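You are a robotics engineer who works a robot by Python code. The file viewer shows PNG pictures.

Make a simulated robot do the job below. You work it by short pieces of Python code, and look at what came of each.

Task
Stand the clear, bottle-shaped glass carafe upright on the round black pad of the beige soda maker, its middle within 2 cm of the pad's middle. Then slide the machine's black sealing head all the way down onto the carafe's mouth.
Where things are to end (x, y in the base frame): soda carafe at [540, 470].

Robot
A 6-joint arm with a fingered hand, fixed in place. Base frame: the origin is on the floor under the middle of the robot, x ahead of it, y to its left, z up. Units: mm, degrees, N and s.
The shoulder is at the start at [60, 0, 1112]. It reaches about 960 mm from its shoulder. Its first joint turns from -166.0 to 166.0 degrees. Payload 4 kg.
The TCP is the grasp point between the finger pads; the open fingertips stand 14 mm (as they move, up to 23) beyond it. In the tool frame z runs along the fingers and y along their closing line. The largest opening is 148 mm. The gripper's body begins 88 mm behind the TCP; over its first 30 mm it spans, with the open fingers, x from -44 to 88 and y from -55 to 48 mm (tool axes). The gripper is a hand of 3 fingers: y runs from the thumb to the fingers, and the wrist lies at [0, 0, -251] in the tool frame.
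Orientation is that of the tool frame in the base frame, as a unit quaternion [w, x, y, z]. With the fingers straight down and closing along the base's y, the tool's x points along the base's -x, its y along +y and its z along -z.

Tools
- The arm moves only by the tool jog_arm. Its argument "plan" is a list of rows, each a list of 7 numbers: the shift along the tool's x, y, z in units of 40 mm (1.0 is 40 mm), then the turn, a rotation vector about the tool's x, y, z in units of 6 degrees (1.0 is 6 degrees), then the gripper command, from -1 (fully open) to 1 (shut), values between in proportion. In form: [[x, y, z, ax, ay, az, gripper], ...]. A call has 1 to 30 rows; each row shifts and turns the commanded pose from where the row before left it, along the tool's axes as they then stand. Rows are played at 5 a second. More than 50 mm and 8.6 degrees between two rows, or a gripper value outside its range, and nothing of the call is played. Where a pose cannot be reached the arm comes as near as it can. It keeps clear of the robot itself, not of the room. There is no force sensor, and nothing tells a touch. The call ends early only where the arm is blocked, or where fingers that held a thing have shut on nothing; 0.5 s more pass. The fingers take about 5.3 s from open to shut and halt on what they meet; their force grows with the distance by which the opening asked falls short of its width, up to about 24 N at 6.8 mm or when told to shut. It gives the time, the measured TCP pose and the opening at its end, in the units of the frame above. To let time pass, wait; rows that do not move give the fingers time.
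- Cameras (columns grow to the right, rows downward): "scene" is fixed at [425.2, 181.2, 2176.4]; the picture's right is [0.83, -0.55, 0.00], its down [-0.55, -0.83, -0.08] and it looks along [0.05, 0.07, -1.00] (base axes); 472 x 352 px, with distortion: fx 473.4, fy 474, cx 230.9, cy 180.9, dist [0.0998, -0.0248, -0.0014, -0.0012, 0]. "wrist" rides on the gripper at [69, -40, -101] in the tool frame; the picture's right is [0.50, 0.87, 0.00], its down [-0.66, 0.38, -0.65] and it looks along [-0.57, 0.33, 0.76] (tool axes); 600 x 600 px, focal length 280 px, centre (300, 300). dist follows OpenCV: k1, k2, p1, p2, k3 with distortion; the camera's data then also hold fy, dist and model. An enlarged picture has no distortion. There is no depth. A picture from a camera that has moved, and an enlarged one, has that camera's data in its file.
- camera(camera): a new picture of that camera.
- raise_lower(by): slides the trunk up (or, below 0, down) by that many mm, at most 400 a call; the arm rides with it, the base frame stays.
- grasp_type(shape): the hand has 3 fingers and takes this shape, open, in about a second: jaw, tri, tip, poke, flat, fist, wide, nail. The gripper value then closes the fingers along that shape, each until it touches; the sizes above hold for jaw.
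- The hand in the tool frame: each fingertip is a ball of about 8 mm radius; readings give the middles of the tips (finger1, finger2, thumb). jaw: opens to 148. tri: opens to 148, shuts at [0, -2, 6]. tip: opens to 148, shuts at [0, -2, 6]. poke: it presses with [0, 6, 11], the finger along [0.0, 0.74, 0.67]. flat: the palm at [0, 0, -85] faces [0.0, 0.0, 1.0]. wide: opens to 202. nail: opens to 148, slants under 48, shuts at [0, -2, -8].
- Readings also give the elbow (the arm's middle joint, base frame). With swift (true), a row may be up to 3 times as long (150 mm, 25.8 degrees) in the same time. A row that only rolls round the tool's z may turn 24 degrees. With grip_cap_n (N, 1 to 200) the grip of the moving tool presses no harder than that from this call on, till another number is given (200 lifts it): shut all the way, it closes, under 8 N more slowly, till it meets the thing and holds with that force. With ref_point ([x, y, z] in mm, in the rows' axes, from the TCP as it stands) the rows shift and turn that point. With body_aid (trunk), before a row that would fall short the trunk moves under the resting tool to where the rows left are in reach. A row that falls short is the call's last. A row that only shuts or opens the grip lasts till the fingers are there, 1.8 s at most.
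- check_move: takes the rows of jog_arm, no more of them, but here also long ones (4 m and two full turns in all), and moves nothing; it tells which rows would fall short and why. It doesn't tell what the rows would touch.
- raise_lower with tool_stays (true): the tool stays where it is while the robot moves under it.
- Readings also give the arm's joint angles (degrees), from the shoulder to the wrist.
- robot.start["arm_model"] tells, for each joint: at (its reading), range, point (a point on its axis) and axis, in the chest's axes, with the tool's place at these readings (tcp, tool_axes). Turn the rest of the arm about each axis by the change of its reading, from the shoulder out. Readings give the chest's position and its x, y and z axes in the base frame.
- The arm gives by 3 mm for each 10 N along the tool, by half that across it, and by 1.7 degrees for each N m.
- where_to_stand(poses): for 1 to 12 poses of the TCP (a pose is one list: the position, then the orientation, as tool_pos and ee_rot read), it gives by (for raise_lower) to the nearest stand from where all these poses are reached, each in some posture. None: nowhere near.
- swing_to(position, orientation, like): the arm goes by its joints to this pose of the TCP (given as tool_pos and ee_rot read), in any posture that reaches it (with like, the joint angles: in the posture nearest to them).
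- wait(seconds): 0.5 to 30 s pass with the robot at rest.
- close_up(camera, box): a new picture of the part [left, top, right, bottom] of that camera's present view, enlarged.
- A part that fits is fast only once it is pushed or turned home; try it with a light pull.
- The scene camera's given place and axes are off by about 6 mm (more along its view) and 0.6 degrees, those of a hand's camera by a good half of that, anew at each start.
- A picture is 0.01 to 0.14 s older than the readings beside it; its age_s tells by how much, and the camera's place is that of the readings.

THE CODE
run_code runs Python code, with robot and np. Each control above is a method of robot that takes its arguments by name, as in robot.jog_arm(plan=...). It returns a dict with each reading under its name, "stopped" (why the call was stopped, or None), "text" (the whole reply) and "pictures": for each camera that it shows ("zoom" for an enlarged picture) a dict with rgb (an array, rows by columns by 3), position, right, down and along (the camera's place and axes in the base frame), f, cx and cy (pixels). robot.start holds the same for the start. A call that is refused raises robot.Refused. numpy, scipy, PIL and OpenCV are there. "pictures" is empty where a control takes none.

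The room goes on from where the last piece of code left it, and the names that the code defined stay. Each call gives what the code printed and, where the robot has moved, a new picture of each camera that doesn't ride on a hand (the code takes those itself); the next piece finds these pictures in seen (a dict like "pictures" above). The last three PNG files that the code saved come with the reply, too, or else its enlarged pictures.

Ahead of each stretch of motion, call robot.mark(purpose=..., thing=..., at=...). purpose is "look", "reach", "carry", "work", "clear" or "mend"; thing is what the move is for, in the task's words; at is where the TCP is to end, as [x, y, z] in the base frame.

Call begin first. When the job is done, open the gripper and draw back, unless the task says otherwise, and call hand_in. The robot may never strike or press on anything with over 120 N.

Request:
begin()

```text
The code runs in /workdir/runs/start0.
clock: 0.0
tool_pos: [403.6, -92.5, 1414.0]
ee_rot: [0.001, 0.0, 1.0, 0.0]
grip_width: 148.0
shape: jaw
fingertips: [[71.5, 40.7, 6.0], [-71.9, 41.4, 6.3], [0.3, -81.9, 5.6]]
joint angles: [15.2, 8.1, 0.0, 55.7, -67.3, 156.4, -172.5]
elbow: [147.7, -24.4, 1494.6]
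trunk travel left (down, up): [-543.0, 47.0]
chest position: [0.3, -0.4, 1111.0]
chest axes: [[1.0, -0.0002, -0.0001], [0.0002, 1.0, -0.0002], [0.0001, 0.0002, 1.0]]
at 0 s; pictures: scene
```

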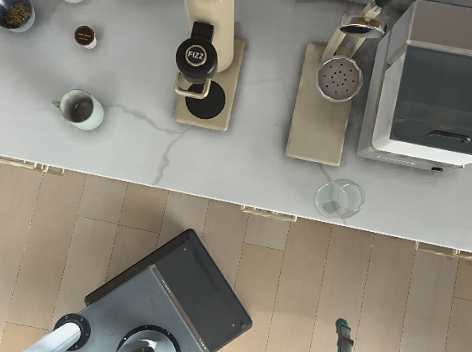

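```python
from PIL import Image
import json
print(robot.start.keys())
print(robot.start['arm_model'])
p=robot.start['pictures']['scene']
print({k:v for k,v in p.items() if k!='rgb'})
def sv(p,n): Image.fromarray(np.asarray(p['rgb']).astype('uint8')).save(n)
z1=robot.close_up(camera='scene',box=[145,0,285,140])['pictures']['zoom']
z2=robot.close_up(camera='scene',box=[300,160,380,240])['pictures']['zoom']
w0=robot.camera(camera='wrist')['pictures']['wrist']
for q in (z1,z2,w0): print({k:v for k,v in q.items() if k!='rgb'},q['rgb'].shape)
sv(z1,'z1.png');sv(z2,'z2.png');sv(w0,'w0.png')
```

```text
dict_keys(['stopped', 'text', 'clock', 'tool_pos', 'ee_rot', 'grip_width', 'shape', 'fingertips', 'joint angles', 'elbow', 'trunk travel left (down, up)', 'chest position', 'chest axes', 'pictures', 'arm_model'])
{'at': [15.22, 8.14, 0.0, 55.74, -67.31, 156.42, -172.46], 'range': [[-164.0, 164.0], [-84.0, 118.0], [0.0, 0.0], [2.0, 147.0], [-164.0, 164.0], [-164.0, 164.0], [-172.0, 172.0]], 'point': [[59.9, -0.2, -165.5], [59.9, -0.3, 0.5], [76.0, -4.7, 117.0], [149.4, -24.7, 383.4], [219.9, -43.9, 461.1], [403.6, -93.9, 554.4], [403.9, -93.9, 484.4]], 'axis': [[0.0001, 0.0002, -1.0], [0.2625, 0.9649, 0.0003], [0.0, 0.0, 0.0], [0.2625, 0.9649, 0.0003], [0.8664, -0.2358, 0.4402], [0.8604, 0.1123, -0.497], [0.0037, -0.0001, -1.0]], 'slides': [False, False, False, False, False, False, False], 'tcp': [404.5, -93.9, 303.8], 'tool_axes': [[-1.0, 0.0015, -0.0036], [0.0015, 1.0, -0.0001], [0.0037, -0.0001, -1.0]]}
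{'position': array([ 425.2,  181.2, 2176.4]), 'right': array([ 0.833 , -0.5532,  0.    ]), 'down': array([-0.5512, -0.8301, -0.0844]), 'along': array([ 0.0467,  0.0703, -0.9964]), 'f': 473.4, 'cx': 230.9, 'cy': 180.9, 'fy': 474.0, 'dist': array([ 0.0998, -0.0248, -0.0014, -0.0012,  0.    ]), 'model': 'radial', 'age_s': 0.09}
{'position': array([ 425.2,  181.2, 2176.4]), 'right': array([ 0.833 , -0.5532,  0.    ]), 'down': array([-0.5512, -0.8301, -0.0844]), 'along': array([ 0.0467,  0.0703, -0.9964]), 'f': 1209.3, 'cx': 276.1, 'cy': 454.5, 'age_s': 0.09} (351, 472, 3)
{'position': array([ 425.2,  181.2, 2176.4]), 'right': array([ 0.833 , -0.5532,  0.    ]), 'down': array([-0.5512, -0.8301, -0.0844]), 'along': array([ 0.0467,  0.0703, -0.9964]), 'f': 2082.6, 'cx': -240.9, 'cy': 91.7, 'age_s': 0.09} (351, 472, 3)
{'position': array([ 337. , -132.3, 1513.9]), 'right': array([-0.4992,  0.8665, -0.0013]), 'down': array([0.6541, 0.3778, 0.6553]), 'along': array([ 0.5682,  0.3263, -0.7553]), 'f': 280.3, 'cx': 300.0, 'cy': 300.0, 'age_s': 0.024} (600, 600, 3)
at 0 s; pictures: z1.png, z2.png, w0.png
```

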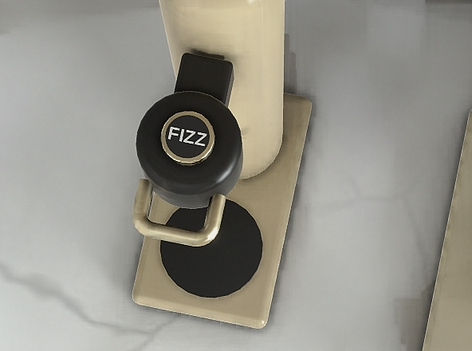

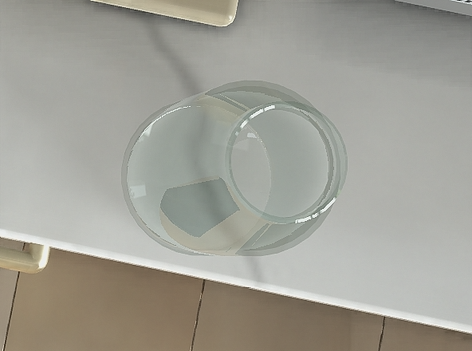

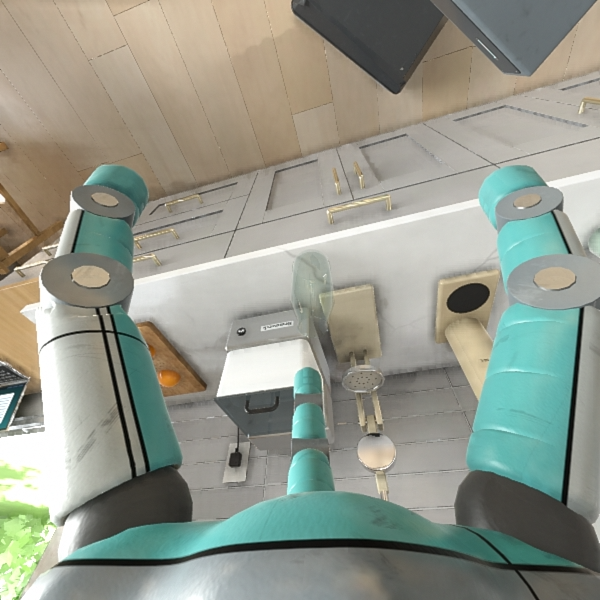

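```python
z3=robot.close_up(camera='wrist',box=[260,235,370,345])['pictures']['zoom']
z4=robot.close_up(camera='wrist',box=[415,255,535,375])['pictures']['zoom']
z5=robot.close_up(camera='scene',box=[160,15,250,135])['pictures']['zoom']
for q in (z3,z4,z5): print({k:v for k,v in q.items() if k!='rgb'},q['rgb'].shape)
sv(z3,'z3.png');sv(z4,'z4.png');sv(z5,'z5.png')
```

```text
{'position': array([ 337. , -132.3, 1513.9]), 'right': array([-0.4992,  0.8665, -0.0013]), 'down': array([0.6541, 0.3778, 0.6553]), 'along': array([ 0.5682,  0.3263, -0.7553]), 'f': 1528.8, 'cx': 218.2, 'cy': 354.5, 'age_s': 0.024} (600, 600, 3)
{'position': array([ 337. , -132.3, 1513.9]), 'right': array([-0.4992,  0.8665, -0.0013]), 'down': array([0.6541, 0.3778, 0.6553]), 'along': array([ 0.5682,  0.3263, -0.7553]), 'f': 1401.4, 'cx': -575.0, 'cy': 225.0, 'age_s': 0.024} (600, 600, 3)
{'position': array([ 425.2,  181.2, 2176.4]), 'right': array([ 0.833 , -0.5532,  0.    ]), 'down': array([-0.5512, -0.8301, -0.0844]), 'along': array([ 0.0467,  0.0703, -0.9964]), 'f': 1408.1, 'cx': 312.6, 'cy': 486.4, 'age_s': 0.09} (351, 472, 3)
at 0 s; pictures: z3.png, z4.png, z5.png
```

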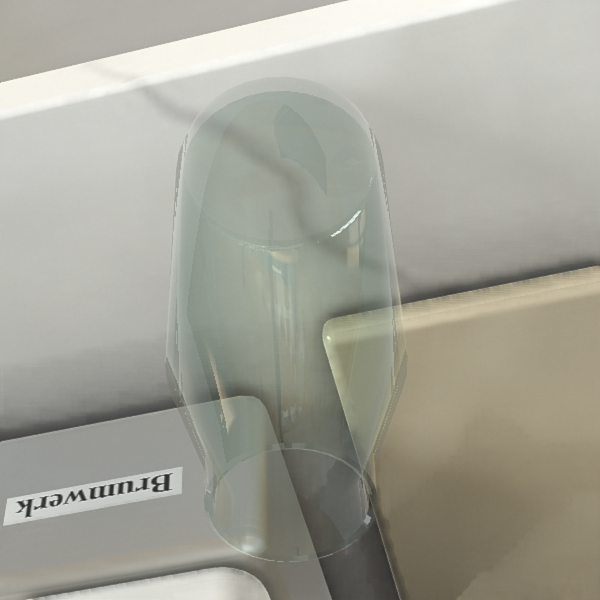

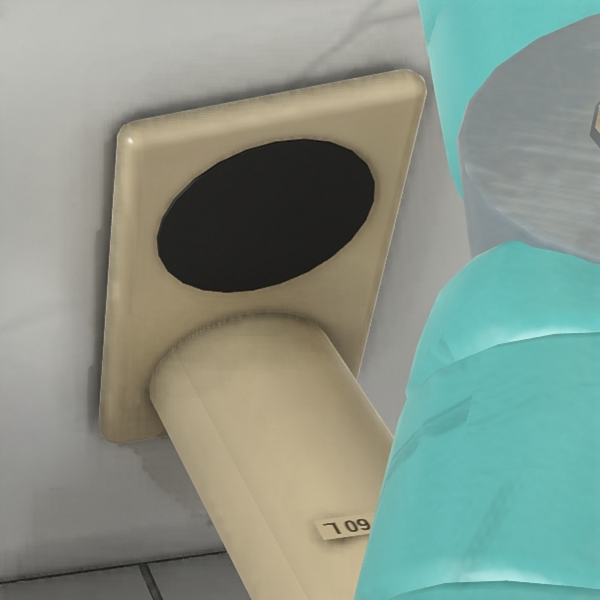

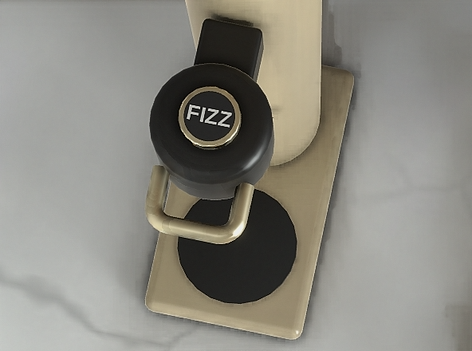

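```python
def ray(p,u,v):
    d=np.array(p['along'])+np.array(p['right'])*(u-p['cx'])/p['f']+np.array(p['down'])*(v-p['cy'])/p.get('fy',p['f'])
    return np.array(p['position'],float),d/np.linalg.norm(d)
def tri(*rs):
    A=np.zeros((3,3));b=np.zeros(3)
    for o,d in rs:
        M=np.eye(3)-np.outer(d,d);A+=M;b+=M@o
    x=np.linalg.solve(A,b)
    return x.round(1),[round(float(np.linalg.norm(np.cross(x-o,d))),1) for o,d in rs]
def atz(p,u,v,z):
    o,d=ray(p,u,v);return (o+d*(z-o[2])/d[2]).round(1)
def proj(p,X):
    X=np.atleast_2d(X)-p['position']
    z=X@p['along']
    return np.stack([p['cx']+p['f']*(X@p['right'])/z,p['cy']+p.get('fy',p['f'])*(X@p['down'])/z],1)
print('pad',tri(ray(z5,237.5,245),ray(z4,266,215)))
print('corner FL',tri(ray(z5,146,308),ray(z4,423,72)))
print('corner FR',tri(ray(z5,299,338),ray(z4,120,126)))
print('car base',tri(ray(z2,199,174),ray(z3,279,165)))
print('car mouth',tri(ray(z2,282,163),ray(z3,289,503)))
```

```text
pad (array([538. , 484.1, 956.3]), [7.7, 7.7])
corner FL (array([440.6, 482.7, 948.2]), [7.2, 7.2])
corner FR (array([539.8, 387.5, 940.1]), [6.8, 6.8])
car base (array([671.8,  85.7, 924.3]), [6.2, 6.2])
car mouth (array([ 668.1,   83.1, 1141.2]), [3.4, 3.4])
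at 0 s; pictures: none, as the robot has not moved
```

```python
from scipy.spatial.transform import Rotation as Rot, Slerp
from scipy.optimize import least_squares
import cv2
S=robot.start['pictures']['scene']
def sray(u,v,p=S):
    K=np.array([[p['f'],0,p['cx']],[0,p['fy'],p['cy']],[0,0,1]])
    x,y=cv2.undistortPoints(np.array([[[u,v]]],float),K,p['dist'])[0,0]
    d=p['along']+p['right']*x+p['down']*y
    return p['position'],d/np.linalg.norm(d)
def satz(u,v,z):
    o,d=sray(u,v);return (o+d*(z-o[2])/d[2]).round(0)
print('edge',satz(0,157,920),satz(240,204,920),satz(471,252,920))
print('press base',satz(286,155,940),satz(339,166,940),'dishw',satz(358,155,920),satz(471,177,920),'mug',satz(86,113,920))
o,d=ray(z5,237.5,245);pp=atz(z5,237.5,245,945);print('pad',pp)
for z in (1250,1300,1350,1400): print(z,atz(z5,210,118,z),atz(z5,193,231,z))
# finger geometry in tool frame
Wt=dict(position=np.array([69,-40,-101.]),right=np.array([.5,.866,0]),down=np.array([-.656,.379,-.653]),along=np.array([-.566,.327,.757]),f=280.3,cx=300,cy=300)
for nm,(u,v),x in [('j2',(87,277),11),('j3',(103,199),10),('tip',(118,187),0)]:
    o,d=ray(Wt,u,v);print(nm,(o+d*(x-o[0])/d[0]).round(1))
print(proj(Wt,np.array(robot.start['fingertips'])))
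AM=robot.start['arm_model']
def fk(q,chest=np.array([0,0,1111.])):
    R=np.eye(3);t=np.zeros(3);pts=[]
    for i in range(7):
        a=np.array(AM['axis'][i]);p=np.array(AM['point'][i])
        pts.append(R@p+t+chest)
        if np.linalg.norm(a)<.5: continue
        Ri=Rot.from_rotvec(a/np.linalg.norm(a)*np.radians(q[i]-AM['at'][i])).as_matrix()
        t=t+R@(p-Ri@p);R=R@Ri
    return R@np.array(AM['tcp'])+t+chest,R@np.array(AM['tool_axes']).T,pts
def ik(P,Rm,q0):
    idx=[0,1,3,4,5,6]
    def f(x):
        q=np.zeros(7);q[idx]=x;p,R,_=fk(q)
        return np.r_[p-P,300*Rot.from_matrix(R.T@Rm).as_rotvec()]
    r=least_squares(f,np.array(q0,float)[idx]);q=np.zeros(7);q[idx]=r.x
    return q,np.linalg.norm(r.fun)
def side(az,pitch=0,roll=0):
    a=np.radians(az);z=np.array([np.cos(a),np.sin(a),0]);x=np.array([0,0,1.]);y=np.cross(z,x)
    return np.stack([x,y,z],1)@Rot.from_euler('y',-pitch,degrees=True).as_matrix()@Rot.from_euler('z',roll,degrees=True).as_matrix()
def quat(R): x,y,z,w=Rot.from_matrix(R).as_quat();return [float(w),float(x),float(y),float(z)]
def qmat(q): return Rot.from_quat([q[1],q[2],q[3],q[0]]).as_matrix()
rng=np.random.default_rng(0)
def allik(P,Rm):
    out=[]
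    for k in range(40):
        q0=[rng.uniform(-60,60),rng.uniform(0,80),0,rng.uniform(20,140),*rng.uniform(-160,160,3)]
        q,e=ik(P,Rm,q0);q=(q+180)%360-180
        if e<1 and all(AM['range'][i][0]<=q[i]<=AM['range'][i][1] for i in range(7)) and not any(np.abs(q-o).max()<1 for o in out): out.append(q)
    return [o.round(0).tolist() for o in out]
for az in (10,25,45):
    R=side(az)
    for back in (130,0):
        print(az,back,allik(np.array([670,80,1010])-back*R[:,2],R))
R=side(45)
for back in (150,0): print('pad',allik(np.array([540,470,1040])-back*R[:,2],R))
```

```text
edge [ 16. 656. 920.] [470. 205. 920.] [ 897. -225.  920.]
press base [642. 245. 940.] [740. 144. 940.] dishw [804. 140. 920.] [1011.  -69.  920.] mug [263. 634. 920.]
pad [546.6 484.8 945. ]
1250 [ 549.   492.9 1250. ] [ 496.9  434.1 1250. ]
1300 [ 542.3  476.  1300. ] [ 493.   420.5 1300. ]
1350 [ 535.6  459.2 1350. ] [ 489.2  406.8 1350. ]
1400 [ 529.   442.4 1400. ] [ 485.3  393.2 1400. ]
j2 [ 11.  -63.5 -48.3]
j3 [ 10.  -76.2 -15. ]
tip [  0.  -82.8  11.4]
[[488.15637639 191.75087489]
 [300.06335365 379.51196674]
 [113.00273028 192.98659688]]
10 130 []
10 0 [[-6.0, 52.0, 0.0, 129.0, 32.0, -111.0, 126.0], [-6.0, 52.0, 0.0, 129.0, 140.0, 111.0, -126.0]]
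25 130 [[17.0, 53.0, 0.0, 145.0, 3.0, -129.0, 125.0], [17.0, 53.0, 0.0, 145.0, 90.0, 129.0, -148.0]]
25 0 [[4.0, 53.0, 0.0, 125.0, 5.0, -107.0, 125.0], [4.0, 53.0, 0.0, 125.0, 117.0, 107.0, -123.0]]
45 130 [[29.0, 53.0, 0.0, 124.0, -39.0, -108.0, 128.0], [29.0, 53.0, 0.0, 124.0, 71.0, 108.0, -122.0]]
45 0 [[13.0, 55.0, 0.0, 113.0, -27.0, -101.0, 131.0], [13.0, 55.0, 0.0, 113.0, 91.0, 101.0, -111.0]]
pad []
pad [[-44.0, 49.0, 0.0, 119.0, 151.0, 94.0, -118.0], [-44.0, 49.0, 0.0, 119.0, 27.0, -94.0, 118.0]]
at 0 s; pictures: none, as the robot has not moved
```

```python
def circ(c,r,n=90):
    t=np.linspace(0,2*np.pi,n);return np.stack([c[0]+r*np.cos(t),c[1]+r*np.sin(t),np.full(n,c[2])],1)
def overlay(p,curves,name,scale=1):
    im=np.ascontiguousarray(p['rgb']).astype('uint8').copy()
    if scale!=1: im=cv2.resize(im,None,fx=scale,fy=scale,interpolation=cv2.INTER_CUBIC)
    for c in curves:
        for u,v in proj(p,c):
            if abs(u)<5000 and abs(v)<5000: cv2.circle(im,(int(round(u*scale)),int(round(v*scale))),1,(255,0,0),-1)
    Image.fromarray(im).save(name)
# per-view vertical-axis estimates for assumed counter heights
for zc in (900,910,920):
    b=atz(z3,279,163,zc)
    def hgt(u,v):
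        o,d=ray(z3,u,v);s=((b-o)[:2]@d[:2])/(d[:2]@d[:2]);return (o+s*d)
    sh=hgt(287,365);m=hgt(289,503)
    dep=lambda X:(X-z3['position'])@z3['along']
    print(zc,b,atz(z2,199,174,zc),'shoulder',sh[2]-zc,'mouth',m[2]-zc,'D',241*dep(sh)/z3['f'],'Dm',168*dep(m)/z3['f'],'pad',atz(z4,266,215,zc+22),atz(z5,237.5,245,zc+22))
q0=np.array(robot.start['joint angles'])
P0=np.array(robot.start['tool_pos']);R0=qmat(robot.start['ee_rot'])
R1=side(42);P1=np.array([670,80,1020])-120*R1[:,2]+18*R1[:,1]
def campose(P,R):
    return dict(position=P+R@Wt['position'],right=R@Wt['right'],down=R@Wt['down'],along=R@Wt['along'],f=280.3,cx=300,cy=300)
sl=Slerp([0,1],Rot.from_matrix([R0,R1]));print('angle',np.degrees(Rot.from_matrix(R0.T@R1).magnitude()))
q=q0
for s in np.linspace(0,1,11):
    R=sl(s).as_matrix();P=P0+(P1-P0)*s
    q,e=ik(P,R,q);print(round(s,1),q.round(0),round(e,1),R[:,2].round(2),proj(campose(P,R),np.array([[540,470,1240],[670,80,1000]])).round(0).tolist())
q1,_=ik(P1,R1,[29,53,0,124,71,108,-122])
for s in np.linspace(0,1,11):
    P,R,_=fk(q0+(q1-q0)*s);print(round(s,1),P.round(0),R[:,2].round(2),proj(campose(P,R),np.array([[540,470,1240],[670,80,1000]])).round(0).tolist())
```

```text
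900 [678.9  97.5 900. ] [681.7  79.9 900. ] shoulder 146.57495948714472 mouth 223.57639819488895 D 98.09406392694866 Dm 61.99767797066583 pad [542.4 524.1 922. ] [548.8 490.5 922. ]
910 [673.3  93.7 910. ] [679.6  80.7 910. ] shoulder 144.2520610637805 mouth 219.98841599206798 D 96.48259861362895 Dm 60.9792147962812 pad [538.9 513.  932. ] [547.8 488.  932. ]
920 [667.8  90.  920. ] [677.6  81.5 920. ] shoulder 141.7718043436762 mouth 216.26911521700595 D 94.90416366136786 Dm 59.98160981882783 pad [535.4 501.9 942. ] [546.8 485.6 942. ]
angle 150.6719130555741
0.0 [  15.    8.    0.   56.  -67.  156. -172.] 0.0 [ 0.  0. -1.] [[525.0, 398.0], [307.0, 284.0]]
0.1 [  19.   11.    0.   61.  -53.  151. -158.] 0.0 [-0.05  0.18 -0.98] [[554.0, 339.0], [300.0, 280.0]]
0.2 [  23.   14.    0.   68.  -36.  142. -143.] 0.0 [-0.07  0.37 -0.93] [[573.0, 271.0], [293.0, 278.0]]
0.3 [  26.   16.    0.   75.  -20.  133. -130.] 0.0 [-0.05  0.54 -0.84] [[579.0, 193.0], [287.0, 277.0]]
0.4 [  29.   19.    0.   83.   -5.  123. -120.] 0.0 [ 0.01  0.68 -0.73] [[571.0, 106.0], [284.0, 276.0]]
0.5 [  31.   22.    0.   91.    9.  114. -113.] 0.0 [ 0.1   0.79 -0.6 ] [[546.0, 9.0], [282.0, 274.0]]
0.6 [  33.   26.    0.  100.   23.  107. -109.] 0.0 [ 0.21  0.86 -0.46] [[500.0, -103.0], [282.0, 270.0]]
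0.7 [  33.   31.    0.  107.   37.  101. -108.] 0.0 [ 0.34  0.88 -0.32] [[424.0, -236.0], [282.0, 263.0]]
0.8 [  33.   37.    0.  114.   51.   99. -110.] 0.0 [ 0.48  0.86 -0.19] [[299.0, -410.0], [282.0, 250.0]]
0.9 [  31.   44.    0.  120.   64.  100. -115.] 0.0 [ 0.62  0.78 -0.08] [[78.0, -673.0], [279.0, 231.0]]
1.0 [  28.   51.    0.  124.   76.  107. -120.] 0.0 [ 0.74  0.67 -0.  ] [[-420.0, -1207.0], [268.0, 203.0]]
0.0 [ 404.  -94. 1415.] [ 0.01 -0.   -1.  ] [[526.0, 398.0], [308.0, 283.0]]
0.1 [ 428.  -67. 1360.] [-0.11  0.2  -0.97] [[492.0, 373.0], [261.0, 288.0]]
0.2 [ 445.  -38. 1311.] [-0.2   0.4  -0.89] [[466.0, 344.0], [215.0, 299.0]]
0.3 [ 459.   -9. 1272.] [-0.26  0.6  -0.76] [[445.0, 308.0], [175.0, 318.0]]
0.4 [ 474.   17. 1241.] [-0.26  0.77 -0.58] [[427.0, 265.0], [147.0, 345.0]]
0.5 [ 492.   37. 1215.] [-0.19  0.9  -0.39] [[409.0, 213.0], [139.0, 373.0]]
0.6 [ 516.   48. 1191.] [-0.06  0.98 -0.2 ] [[385.0, 146.0], [155.0, 392.0]]
0.7 [ 542.   48. 1164.] [ 0.12  0.99 -0.04] [[350.0, 56.0], [189.0, 389.0]]
0.8 [ 568.   37. 1128.] [0.34 0.94 0.06] [[286.0, -80.0], [229.0, 357.0]]
0.9 [ 587.   15. 1080.] [0.56 0.83 0.07] [[140.0, -341.0], [259.0, 297.0]]
1.0 [ 593.  -14. 1020.] [ 0.74  0.67 -0.  ] [[-420.0, -1207.0], [268.0, 203.0]]
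at 0 s; pictures: none, as the robot has not moved
```

```python
CP,CR=P0.copy(),R0.copy()
def rows_for(poses,g,P=None,R=None):
    P=CP.copy() if P is None else P;R=CR.copy() if R is None else R;rows=[]
    gs=np.broadcast_to(g,len(poses))
    for (Pn,Rn),gi in zip(poses,gs):
        d=R.T@(Pn-P);rv=np.degrees(Rot.from_matrix(R.T@Rn).as_rotvec())
        assert np.linalg.norm(d)<50 and np.linalg.norm(rv)<8.6,(d,rv)
        rows.append([*map(float,d/40),*map(float,rv/6),float(gi)]);P,R=Pn,Rn
    return rows
def ease(n):
    t=np.arange(1,n+1)/n;return 3*t**2-2*t**3
def line(Pb,Rb,n,Pa=None,Ra=None):
    Pa=CP if Pa is None else Pa;Ra=CR if Ra is None else Ra
    s_=Slerp([0,1],Rot.from_matrix([Ra,Rb]))
    return [(Pa+(np.array(Pb)-Pa)*s,s_(min(s,1)).as_matrix()) for s in ease(n)]
def go(poses,g,**kw):
    global CP,CR,last
    last=robot.jog_arm(plan=rows_for(poses,g),**kw)
    CP,CR=np.array(poses[-1][0],float),poses[-1][1].copy()
    print(last['text']);print('stopped',last['stopped'],'cmd',CP.round(1),'err',(np.array(last['tool_pos'])-CP).round(1),np.degrees(Rot.from_matrix(CR.T@qmat(last['ee_rot'])).as_rotvec()).round(2))
    return last
s=0.43
ps=line(P0+(P1-P0)*s,sl(s).as_matrix(),12)
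print(robot.check_move(plan=rows_for(ps,-1))['text'])
robot.mark(purpose='reach',thing='glass carafe',at=[float(v) for v in ps[-1][0]])
r1=go(ps,-1)
w1=robot.camera(camera='wrist')['pictures']['wrist'];sv(w1,'w1.png')
```

```text
every row is in reach
fingertips at the last pose, as now bent (base frame): [[467.0, 0.0, 1298.0], [565.0, -73.0, 1227.0], [428.0, -93.0, 1199.0]]
clock: 3.4
tool_pos: [486.7, -60.1, 1246.5]
ee_rot: [-0.139, 0.368, 0.843, 0.367]
grip_width: 148.0
shape: jaw
fingertips: [[71.5, 40.7, 6.0], [-71.9, 41.4, 6.3], [0.3, -81.9, 5.6]]
joint angles: [29.9, 20.3, 0.0, 85.0, -1.0, 120.8, -117.0]
elbow: [210.3, -82.8, 1466.9]
joints allow a turn about the tool's z of: [290.0, -50.0]
trunk travel left (down, up): [-543.0, 47.0]
chest position: [0.5, -0.7, 1111.0]
chest axes: [[1.0, 0.0, -0.0003], [0.0, 1.0, 0.0], [0.0003, 0.0, 1.0]]
stopped None cmd [ 485.   -58.6 1244.6] err [ 1.7 -1.5  1.9] [-0.27 -0.08  0.25]
at 3 s; pictures: scene, w1.png
```

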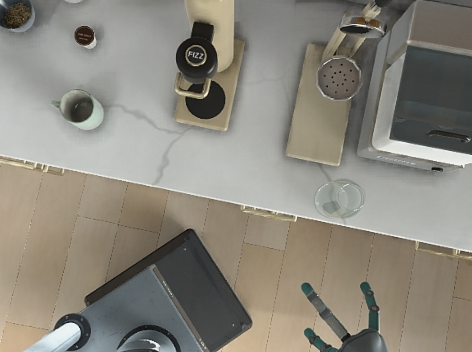

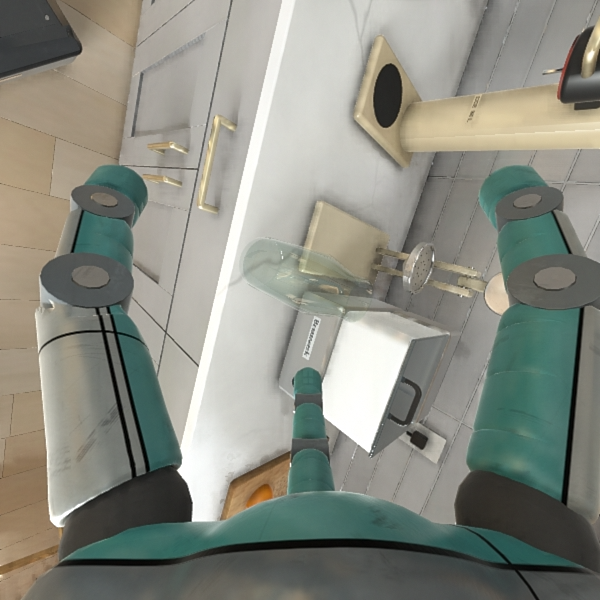

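```python
a1=robot.close_up(camera='wrist',box=[500,10,600,110])['pictures']['zoom']
a2=robot.close_up(camera='wrist',box=[320,25,470,175])['pictures']['zoom']
a3=robot.close_up(camera='wrist',box=[230,200,390,360])['pictures']['zoom']
sv(a1,'a1.png');sv(a2,'a2.png');sv(a3,'a3.png')
for q in (w1,a1,a2,a3): print({k:v for k,v in q.items() if k!='rgb'})
```

```text
{'position': array([ 407.3, -114.8, 1329.9]), 'right': array([0.277 , 0.6588, 0.6994]), 'down': array([ 0.7019, -0.6358,  0.3208]), 'along': array([ 0.6561,  0.4021, -0.6387]), 'f': 280.3, 'cx': 300.0, 'cy': 300.0, 'age_s': 0.032}
{'position': array([ 407.3, -114.8, 1329.9]), 'right': array([0.277 , 0.6588, 0.6994]), 'down': array([ 0.7019, -0.6358,  0.3208]), 'along': array([ 0.6561,  0.4021, -0.6387]), 'f': 1681.6, 'cx': -1200.0, 'cy': 1740.0, 'age_s': 0.032}
{'position': array([ 407.3, -114.8, 1329.9]), 'right': array([0.277 , 0.6588, 0.6994]), 'down': array([ 0.7019, -0.6358,  0.3208]), 'along': array([ 0.6561,  0.4021, -0.6387]), 'f': 1121.1, 'cx': -80.0, 'cy': 1100.0, 'age_s': 0.032}
{'position': array([ 407.3, -114.8, 1329.9]), 'right': array([0.277 , 0.6588, 0.6994]), 'down': array([ 0.7019, -0.6358,  0.3208]), 'along': array([ 0.6561,  0.4021, -0.6387]), 'f': 1051.0, 'cx': 262.5, 'cy': 375.0, 'age_s': 0.032}
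at 3 s; pictures: a1.png, a2.png, a3.png
```

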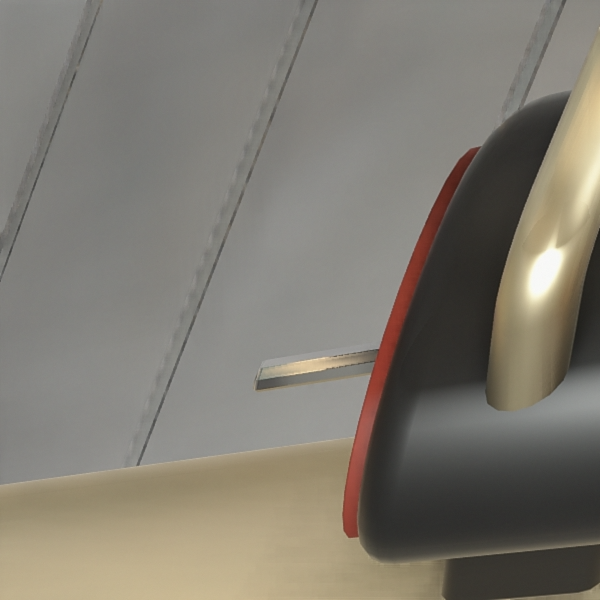

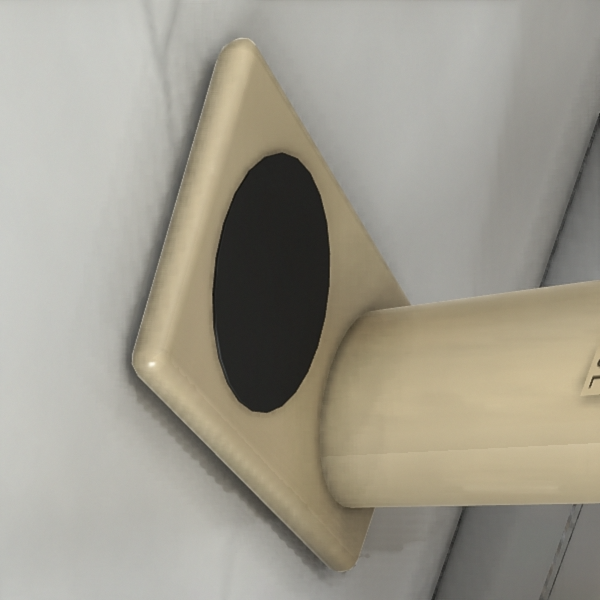

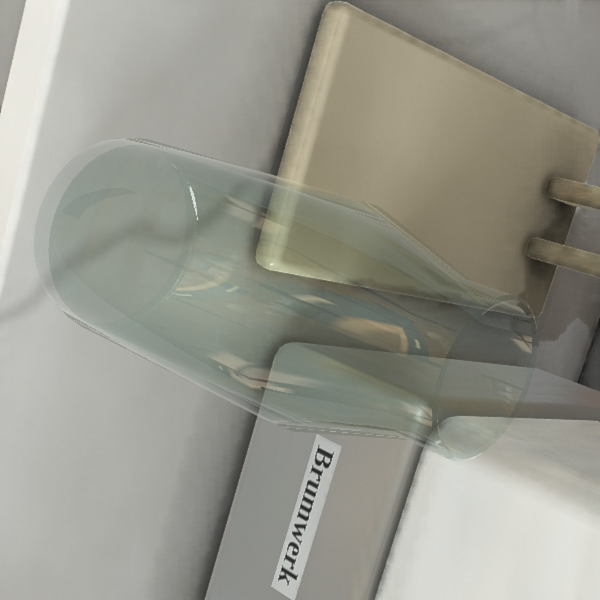

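```python
a4=robot.close_up(camera='scene',box=[285,270,395,352])['pictures']['zoom']
def tips(r): return np.array(r['tool_pos'])+np.array(r['fingertips'])@qmat(r['ee_rot']).T
print(tips(r1),proj(a4,tips(r1)))
overlay(a4,[tips(r1)],'a4.png',2)
print('pad',tri(ray(z4,266,215),ray(a2,271,283)),tri(ray(z5,237.5,245),ray(a2,271,283)))
print('mouth',tri(ray(z3,289,503),ray(a3,487,380)),tri(ray(z2,282,163),ray(a3,487,380)))
def enh(p,name,scale=2):
    im=np.asarray(p['rgb']).astype('uint8');lab=cv2.cvtColor(im,cv2.COLOR_RGB2LAB)
    lab[...,0]=cv2.createCLAHE(3.0,(4,4)).apply(lab[...,0]);lab[...,1:]=np.clip((lab[...,1:].astype(int)-128)*2+128,0,255)
    Image.fromarray(cv2.resize(cv2.cvtColor(lab,cv2.COLOR_LAB2RGB),None,fx=scale,fy=scale,interpolation=cv2.INTER_CUBIC)).save(name)
enh(a3,'a3e.png');enh(z2,'z2e.png')
```

```text
[[ 4.66943480e+02  4.76020490e-03  1.29943239e+03]
 [ 5.66482714e+02 -7.37926097e+01  1.22725186e+03]
 [ 4.27527358e+02 -9.35660144e+01  1.20048170e+03]] [[ 90.05734773  97.73123862]
 [336.92689669  88.57749779]
 [100.42498534 284.12188986]]
pad (array([529.5, 470.1, 971.9]), [4.2, 4.2]) (array([540.1, 480.2, 966.9]), [4.3, 4.3])
mouth (array([ 645.3,   68.1, 1166.4]), [3.3, 3.3]) (array([ 668.2,   81.6, 1152.6]), [0.3, 0.3])
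at 3 s; pictures: a4.png, a3e.png, z2e.png
```

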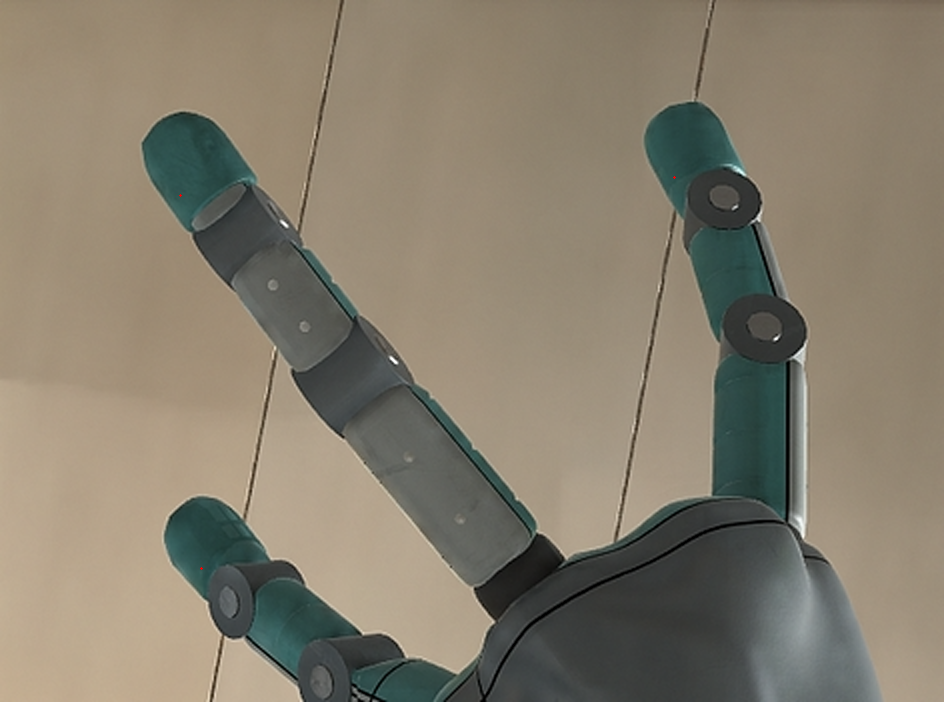

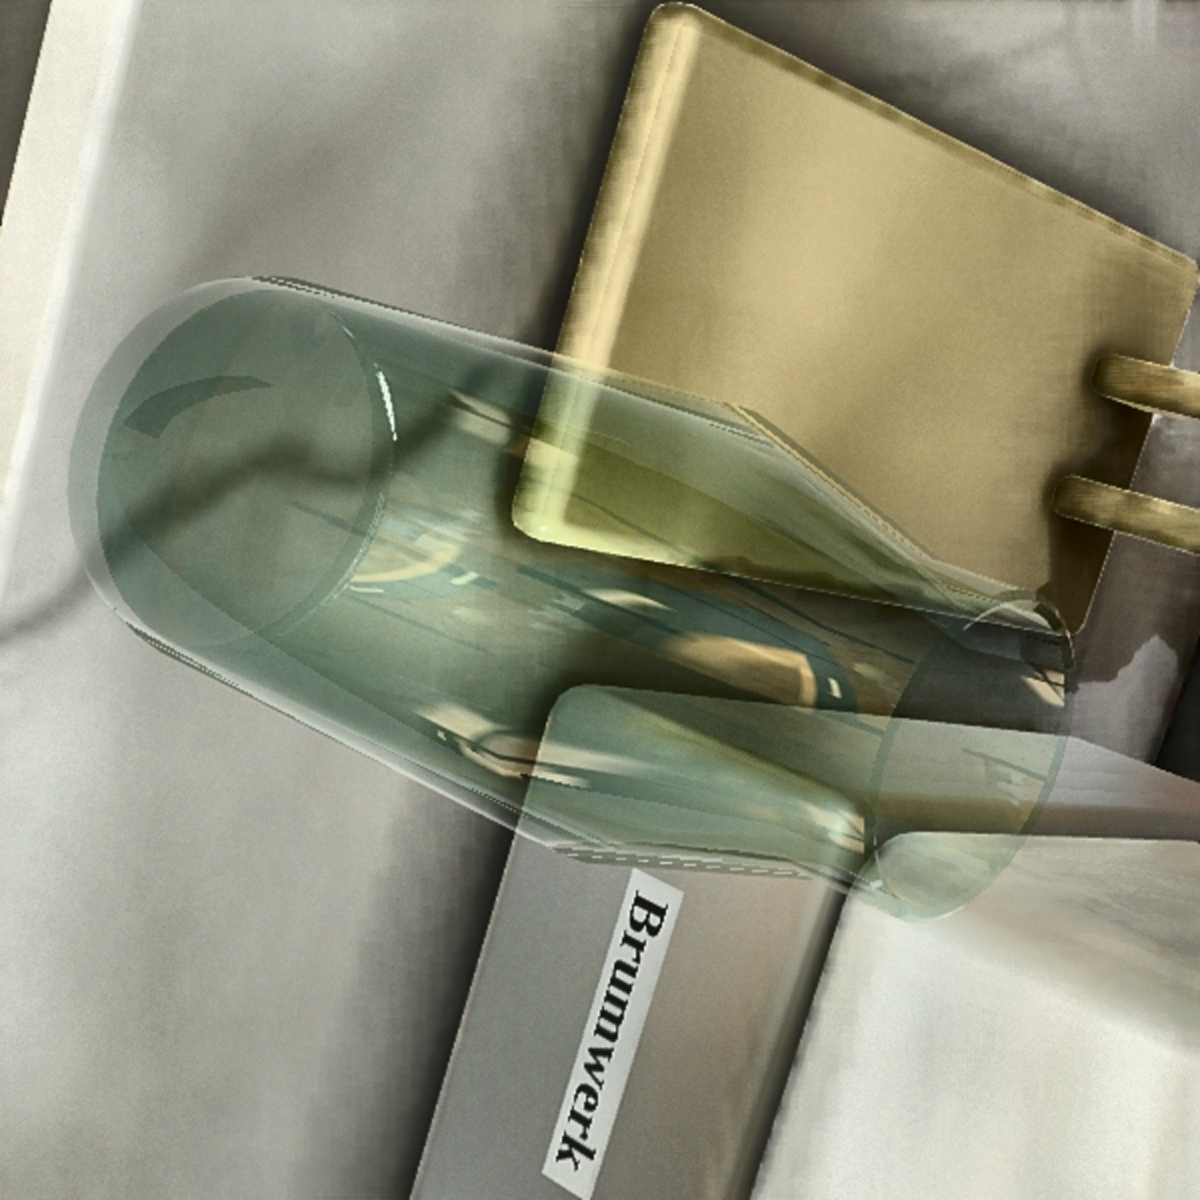

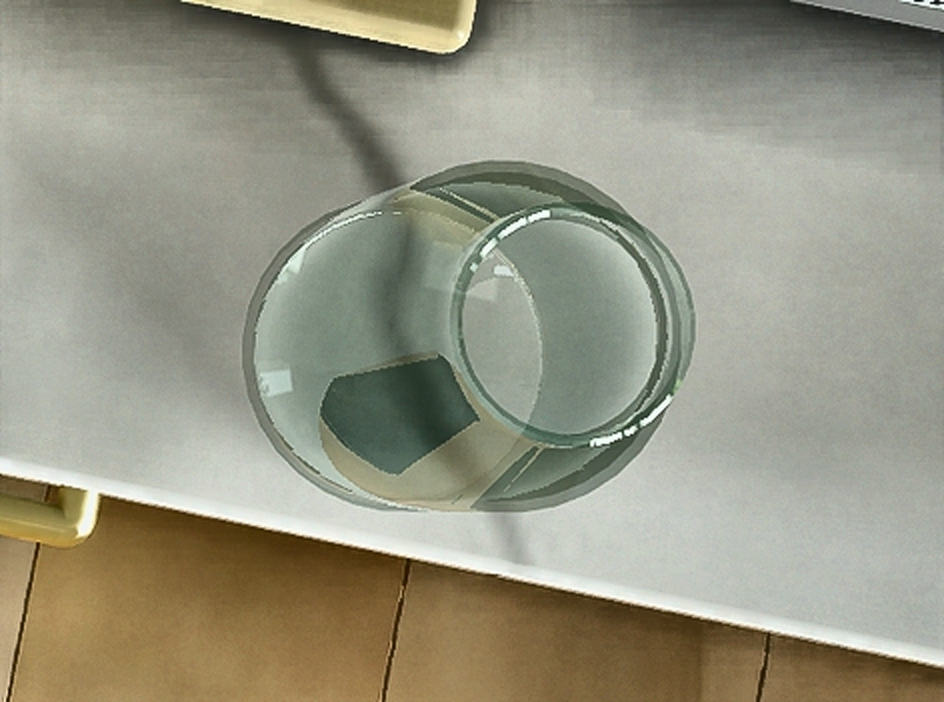

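```python
f1=robot.close_up(camera='wrist',box=[30,155,180,305])['pictures']['zoom']
f2=robot.close_up(camera='wrist',box=[450,155,600,305])['pictures']['zoom']
f3=robot.close_up(camera='wrist',box=[260,360,360,460])['pictures']['zoom']
sv(f1,'f1.png');sv(f2,'f2.png');sv(f3,'f3.png');print(a4['f'])
```

```text
2049.1
at 3 s; pictures: f1.png, f2.png, f3.png
```

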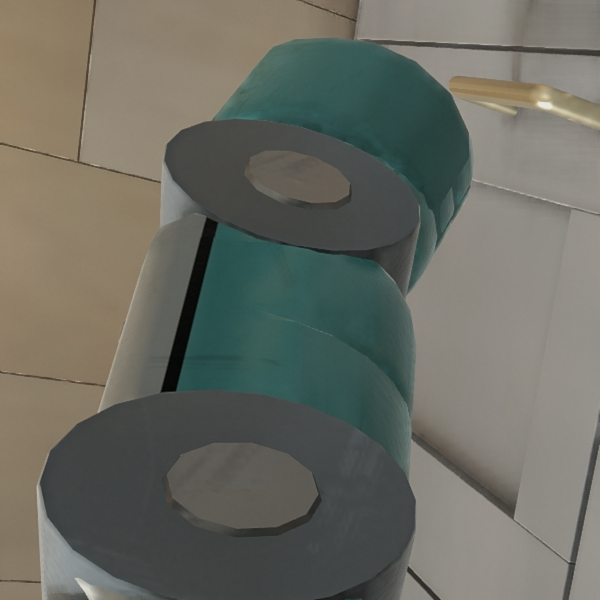

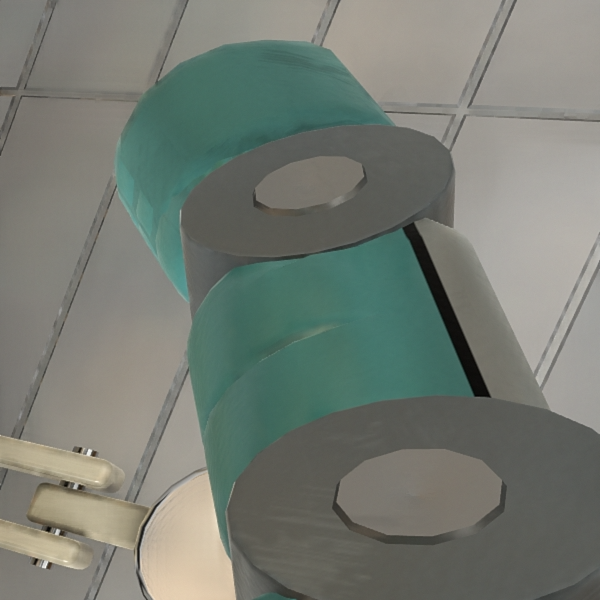

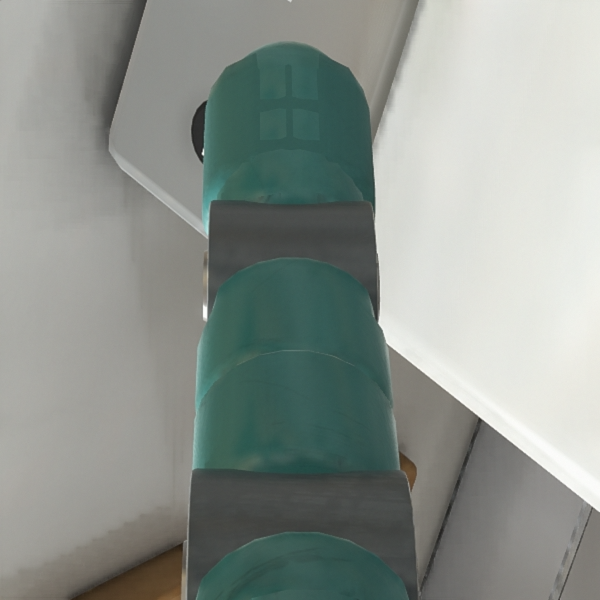

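```python
def padpts(p,seed,thr=75):
    g=np.asarray(p['rgb']).astype(float).max(2);m=(g<thr).astype('uint8')
    n,l=cv2.connectedComponents(m);m=(l==l[seed[1],seed[0]]).astype('uint8')
    c=max(cv2.findContours(m,cv2.RETR_EXTERNAL,cv2.CHAIN_APPROX_NONE)[0],key=len)[:,0].astype(float)+.5
    return c[::max(1,len(c)//14)]
H=lambda l:np.array(l,float)/2
views={'s':None,'0':robot.start,'1':r1}
curves=[ # pic, view, circle, pts
 (z2,'s','base',H([(242,352),(255,285),(285,243),(258,425),(290,470),(330,497)])),
 (z2,'s','sh',H([(500,160),(450,167),(560,171),(600,194),(500,512),(560,503),(620,467),(650,432)])),
 (z2,'s','mouth',H([(695,325),(680,268),(630,215),(570,200),(500,223),(460,275),(450,325),(470,390),(520,436),(575,448),(640,428),(680,385)])),
 (a3,'1','base',H([(67,490),(80,400),(130,327),(190,288),(85,570),(115,613)])),
 (a3,'1','sh',H([(735,404),(555,853)])),
 (a3,'1','mouth',H([(1020,590),(1060,612),(1075,670),(1066,750),(1035,830),(990,893),(930,920),(885,895),(866,830),(880,745),(915,672),(965,612)])),
 (z3,'0','base',np.array([(280,77),(230,89),(330,89),(195,122),(365,120)],float)),
 (z3,'0','sh',np.array([(166,365),(408,362)],float)),
 (z3,'0','mouth',np.array([(290,444),(205,505),(375,500),(290,562),(240,550),(345,545),(235,459),(345,460)],float)),
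 (z4,'0','pad',padpts(z4,(266,215))),(a2,'1','pad',padpts(a2,(271,283))),
 (z5,'s','pad',np.array([(297,245),(238,304),(178,247),(280,287),(196,287),(280,203)],float))]
points={'lab1':[(z3,'0',(182,467)),(a3,'1',(318,435))],'lab2':[(z3,'0',(183,494)),(a3,'1',(342,446))],'lab3':[(z3,'0',(8,499)),(a3,'1',(271,586))]}
names=dict(sp=np.zeros(3),sr=np.zeros(3),wp=np.zeros(3),wr=np.zeros(3),car=np.array([665,78,935,46,46,140,29,212.]),pad=np.array([540,470,960,51.]),j3=np.array([76,-15,10.]),j2=np.array([63,-48,11.]))
init={}
def unit(a): a=np.radians(a);return np.array([np.cos(a),np.sin(a),0])
def hub(j,a,s): return unit(a)*j[0]+np.array([0,0,j[1]])+s*j[2]*unit(a+90)
def tpose(V,k):
    r=views[k];return np.array(r['tool_pos'])+V['p'+k],qmat(r['ee_rot'])@Rot.from_rotvec(np.radians(V['r'+k])).as_matrix()
def cor(p,V,k=None,r=None):
    q=dict(p);A=np.stack([p['right'],p['down'],p['along']],1)
    if k=='s':
        q['position']=p['position']+V['sp'];A=Rot.from_rotvec(np.radians(V['sr'])).as_matrix()@A
    else:
        r=views[k] if r is None else r;P=np.array(r['tool_pos']);R=qmat(r['ee_rot'])
        P2,R2=tpose(V,k) if k else (P,R)
        q['position']=P2+R2@(R.T@(p['position']-P)+V['wp']);A=R2@Rot.from_rotvec(np.radians(V['wr'])).as_matrix()@R.T@A
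    q['right'],q['down'],q['along']=A.T;return q
def getc(V,n):
    c=V['car']
    return {'base':(c[:3],c[3]),'sh':(c[:3]+[0,0,c[5]],c[4]),'mouth':(c[:3]+[0,0,c[7]],c[6]),'pad':(V['pad'][:3],V['pad'][3])}[n]
def cdist(q,c,r,pts):
    A=np.stack([q['right'],q['down'],q['along']]);K=np.array([[q['f'],0,q['cx']],[0,q['f'],q['cy']],[0,0,1]])
    Hm=K@A@np.stack([[r,0,0],[0,r,0],c-q['position']],1);Hi=np.linalg.inv(Hm);C=Hi.T@np.diag([1,1,-1.])@Hi
    x=np.c_[pts,np.ones(len(pts))];g=x@C
    return (g*x).sum(1)/(2*np.linalg.norm(g[:,:2],axis=1))
def solve(extra=None):
    V0=dict(names)
    for k in views:
        if k!='s': V0['p'+k]=np.zeros(3);V0['r'+k]=np.zeros(3)
    for n,ob in points.items(): V0['X'+n]=tri(*[ray(p,*uv) for p,k,uv in ob])[0]
    V0.update({k:v for k,v in init.items() if k in V0})
    ks=list(V0);ix=np.cumsum([0]+[len(V0[k]) for k in ks])
    un=lambda x:{k:x[ix[i]:ix[i+1]] for i,k in enumerate(ks)}
    def res(x,show=False):
        V=un(x);o=[V['sp']/[4,4,8],V['sr']/.45,V['wp']/3,V['wr']/.3,(V['pad'][:2]-[540,470])/3.5]
        for k in views:
            if k!='s': o+=[V['p'+k]/.7,V['r'+k]/.12]
        for p,k,n,pts in curves: o.append(cdist(cor(p,V,k),*getc(V,n),pts)/2)
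        for n,ob in points.items():
            for p,k,uv in ob: o.append((proj(cor(p,V,k),V['X'+n])[0]-uv)/1.5)
        P,R=tpose(V,'1');T=lambda X:P+R@X
        for p,X,uv,sg in [(f1,hub(V['j3'],-90,1),(298,176),4),(f1,hub(V['j2'],-90,1),(243,486),4),(f2,hub(V['j3'],30,-1),(310,182),4),(f2,hub(V['j2'],30,-1),(419,492),4),
                       (f3,hub(V['j3'],150,1),(204,285),4),(f3,hub(V['j3'],150,-1),(380,285),4),(f3,hub([82.3,6,0],150,0),(288,120),8)]:
            o.append((proj(cor(p,V,'1'),T(X))[0]-uv)/sg)
        q=cor(a4,V,'s')
        for a,j,uv in [(150,'j3',(724,197)),(150,'j2',(764,327)),(-90,'j3',(229,602)),(-90,'j2',(320,683))]:
            s=1 if (R@unit(a+90))[2]>0 else -1
            o.append((proj(q,T(hub(V[j],a,s)))[0]-H(uv))/1.5)
        for a,uv in [(30,(182,150)),(150,(686,141)),(-90,(202,535))]: o.append((proj(q,T(hub([82.3,6,0],a,0)))[0]-H(uv))/2.5)
        if extra: o+=extra(V)
        if show: print([round(float(np.sqrt((a**2).mean())),1) for a in o])
        return np.concatenate(o)
    r=least_squares(res,np.concatenate([V0[k] for k in ks]).astype(float),loss='soft_l1',f_scale=2)
    res(r.x,True);sd=un(np.sqrt(np.diag(np.linalg.pinv(r.jac.T@r.jac))));V=un(r.x)
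    for k in ks: print(k,V[k].round(2),'+-',sd[k].round(1))
    init.update(V);return V
np.set_printoptions(suppress=True,linewidth=150)
V=solve()
def onaxis(q,u,v,xy):
    o,d=ray(q,u,v);s=((np.array(xy)-o[:2])@d[:2])/(d[:2]@d[:2]);return (o+s*d).round(1)
q=cor(a1,V,'1');print('nozzle tip',onaxis(q,257,376,V['pad'][:2]),'seal',onaxis(q,407,343,V['pad'][:2]))
print('head top',onaxis(cor(z5,V,'s'),210,118,V['pad'][:2]))
q=cor(a3,V,'1');print('sh',onaxis(q,645/2,628/2,V['car'][:2]),'neck',onaxis(q,892/2,726/2,V['car'][:2]))
overlay(q,[circ(*getc(V,n)) for n in ('base','sh','mouth')],'o.png',2)
```

```text
[1.1, 0.5, 0.8, 1.0, 0.8, 0.4, 0.4, 0.5, 0.2, 0.6, 0.2, 0.5, 0.6, 0.4, 0.7, 0.7, 0.4, 1.0, 0.3, 0.3, 0.3, 0.1, 0.1, 0.3, 0.3, 0.1, 0.1, 1.1, 0.5, 0.8, 0.5, 0.2, 0.5, 0.2, 0.1, 0.1, 0.4, 0.5, 0.8, 0.7, 0.3]
sp [ -2.98  -3.66 -12.04] +- [3.  3.  4.1]
sr [-0.31  0.12  0.12] +- [0.2 0.2 0.2]
wp [-2.24 -3.64  0.96] +- [0.5 0.5 0.9]
wr [ 0.27 -0.3   0.28] +- [0.1 0.1 0.1]
car [662.82  73.52 940.38  44.21  46.01 136.33  29.64 209.69] +- [1.3 1.  2.8 0.7 0.5 5.  0.2 2. ]
pad [537.27 467.03 964.46  51.62] +- [1.6 2.6 2.6 0.3]
j3 [ 78.05 -15.89   8.57] +- [0.6 0.7 0.2]
j2 [ 65.47 -48.87  10.66] +- [1.  1.3 1.6]
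p0 [-0.34 -0.    0.34] +- [0.7 0.6 0.7]
r0 [ 0.08 -0.01  0.02] +- [0.1 0.1 0.1]
p1 [ 0.55  0.22 -0.26] +- [0.7 0.6 0.7]
r1 [ 0.03 -0.04  0.02] +- [0.1 0.1 0.1]
Xlab1 [800.8  101.58 999.22] +- [5.7 3.  5.6]
Xlab2 [ 803.63  103.88 1013.54] +- [5.5 3.  5.2]
Xlab3 [865.83  39.95 996.17] +- [6.8 2.4 5.9]
nozzle tip [ 537.2  467.  1205.9] seal [ 535.6  467.4 1232.2]
head top [ 536.7  467.2 1288. ]
sh [ 662.7   73.7 1073.2] neck [ 662.8   73.5 1132.4]
at 3 s; pictures: o.png
```

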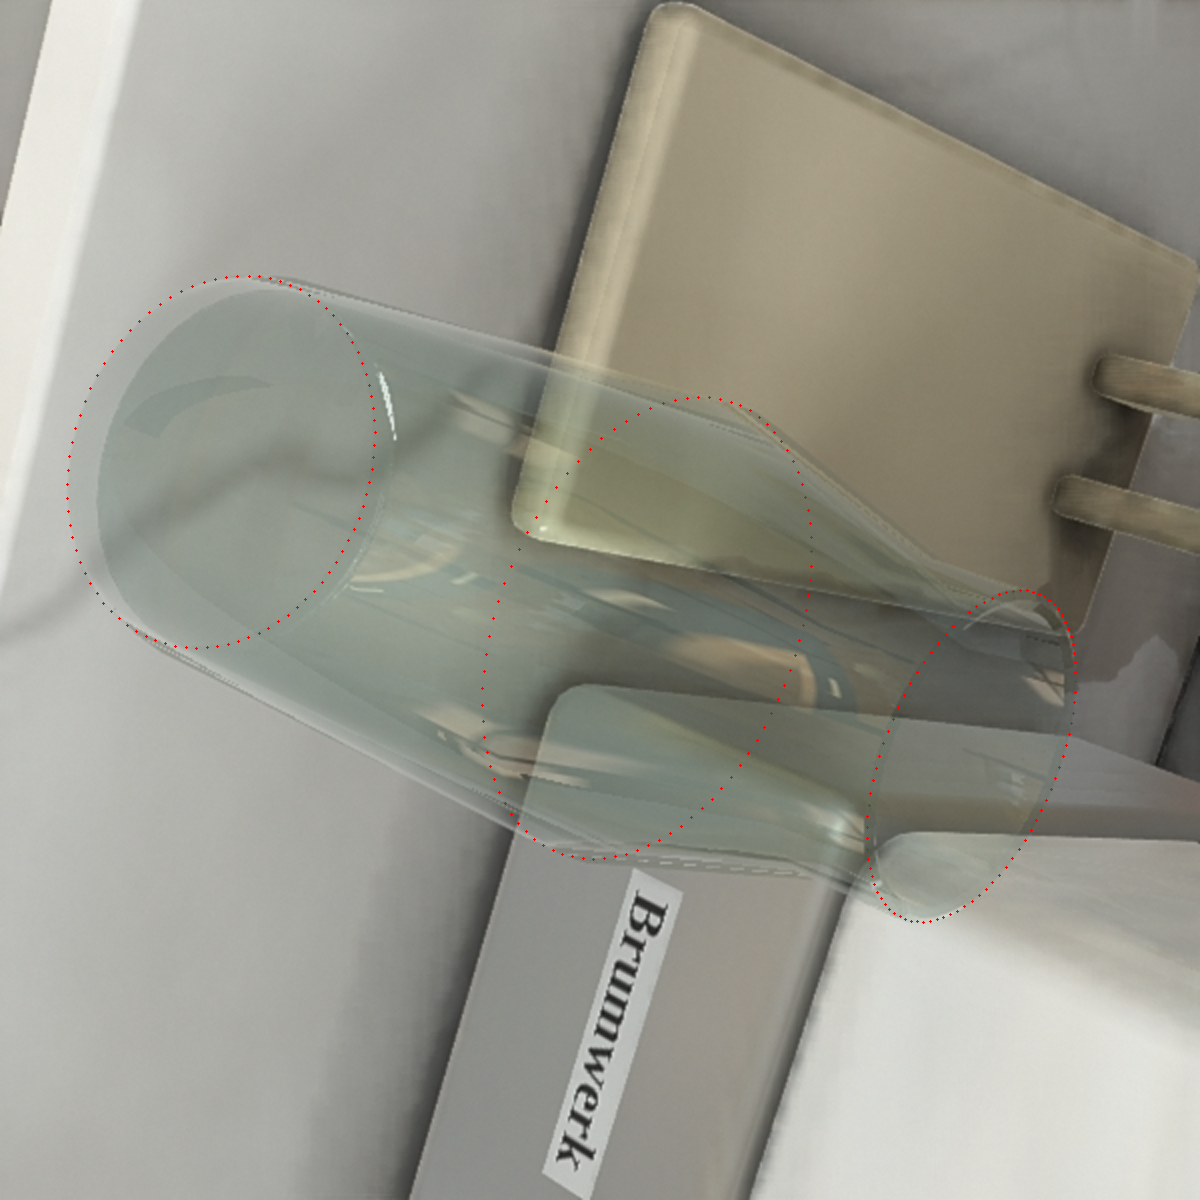

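```python
AZ=42
Rs=side(AZ);Rg=side(AZ,roll=-2.6)
Pg=np.array([*V['car'][:2],1032])+17*Rs[:,1]-2*Rs[:,2]
Ppre=Pg-85*Rs[:,2]+[0,0,3]
ps=line(Ppre,Rg,16)
ft=np.array(r1['fingertips'])
for P,R in ps[5:]:
    T=P+ft@R.T;print(np.linalg.norm(T[:,:2]-V['car'][:2],axis=1).round(0),T[:,2].round(0))
t=robot.check_move(plan=rows_for(ps,-1))['text'];print(t)
assert t.startswith('every row')
robot.mark(purpose='reach',thing='glass carafe',at=[float(v) for v in Ppre])
r2=go(ps,-1)
w2=robot.camera(camera='wrist')['pictures']['wrist'];sv(w2,'w2.png')
overlay(cor(w2,V,r=r2),[circ(*getc(V,n)) for n in ('base','sh','mouth')],'o.png',2)
```

```text
[152. 157. 236.] [1249. 1144. 1134.]
[138. 152. 219.] [1233. 1120. 1118.]
[125. 146. 202.] [1216. 1095. 1102.]
[114. 139. 184.] [1198. 1070. 1088.]
[107. 132. 166.] [1180. 1047. 1074.]
[101. 125. 150.] [1162. 1025. 1062.]
[ 99. 118. 135.] [1145. 1005. 1052.]
[ 97. 111. 122.] [1130.  988. 1043.]
[ 97. 106. 112.] [1119.  976. 1037.]
[ 97. 103. 106.] [1111.  968. 1033.]
[ 98. 102. 104.] [1108.  965. 1032.]
every row is in reach
fingertips at the last pose, as now bent (base frame): [[641.0, -23.0, 1109.0], [645.0, -28.0, 967.0], [561.0, 66.0, 1033.0]]
clock: 7.1
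tool_pos: [609.6, 2.0, 1036.6]
ee_rot: [-0.236, 0.654, 0.268, 0.666]
grip_width: 148.0
shape: jaw
fingertips: [[71.5, 40.7, 6.0], [-71.9, 41.4, 6.3], [0.3, -81.9, 5.6]]
joint angles: [24.6, 48.9, 0.0, 123.6, 80.1, 105.3, -119.2]
elbow: [351.8, -132.7, 1343.8]
joints allow a turn about the tool's z of: [290.0, -50.0]
trunk travel left (down, up): [-543.0, 47.0]
chest position: [0.8, -0.7, 1111.0]
chest axes: [[1.0, 0.0, -0.0005], [0.0, 1.0, 0.0], [0.0005, 0.0, 1.0]]
stopped None cmd [ 609.5    2.7 1035. ] err [ 0.1 -0.7  1.6] [-0.2  -0.03 -0.17]
at 7 s; pictures: scene, w2.png, o.png
```

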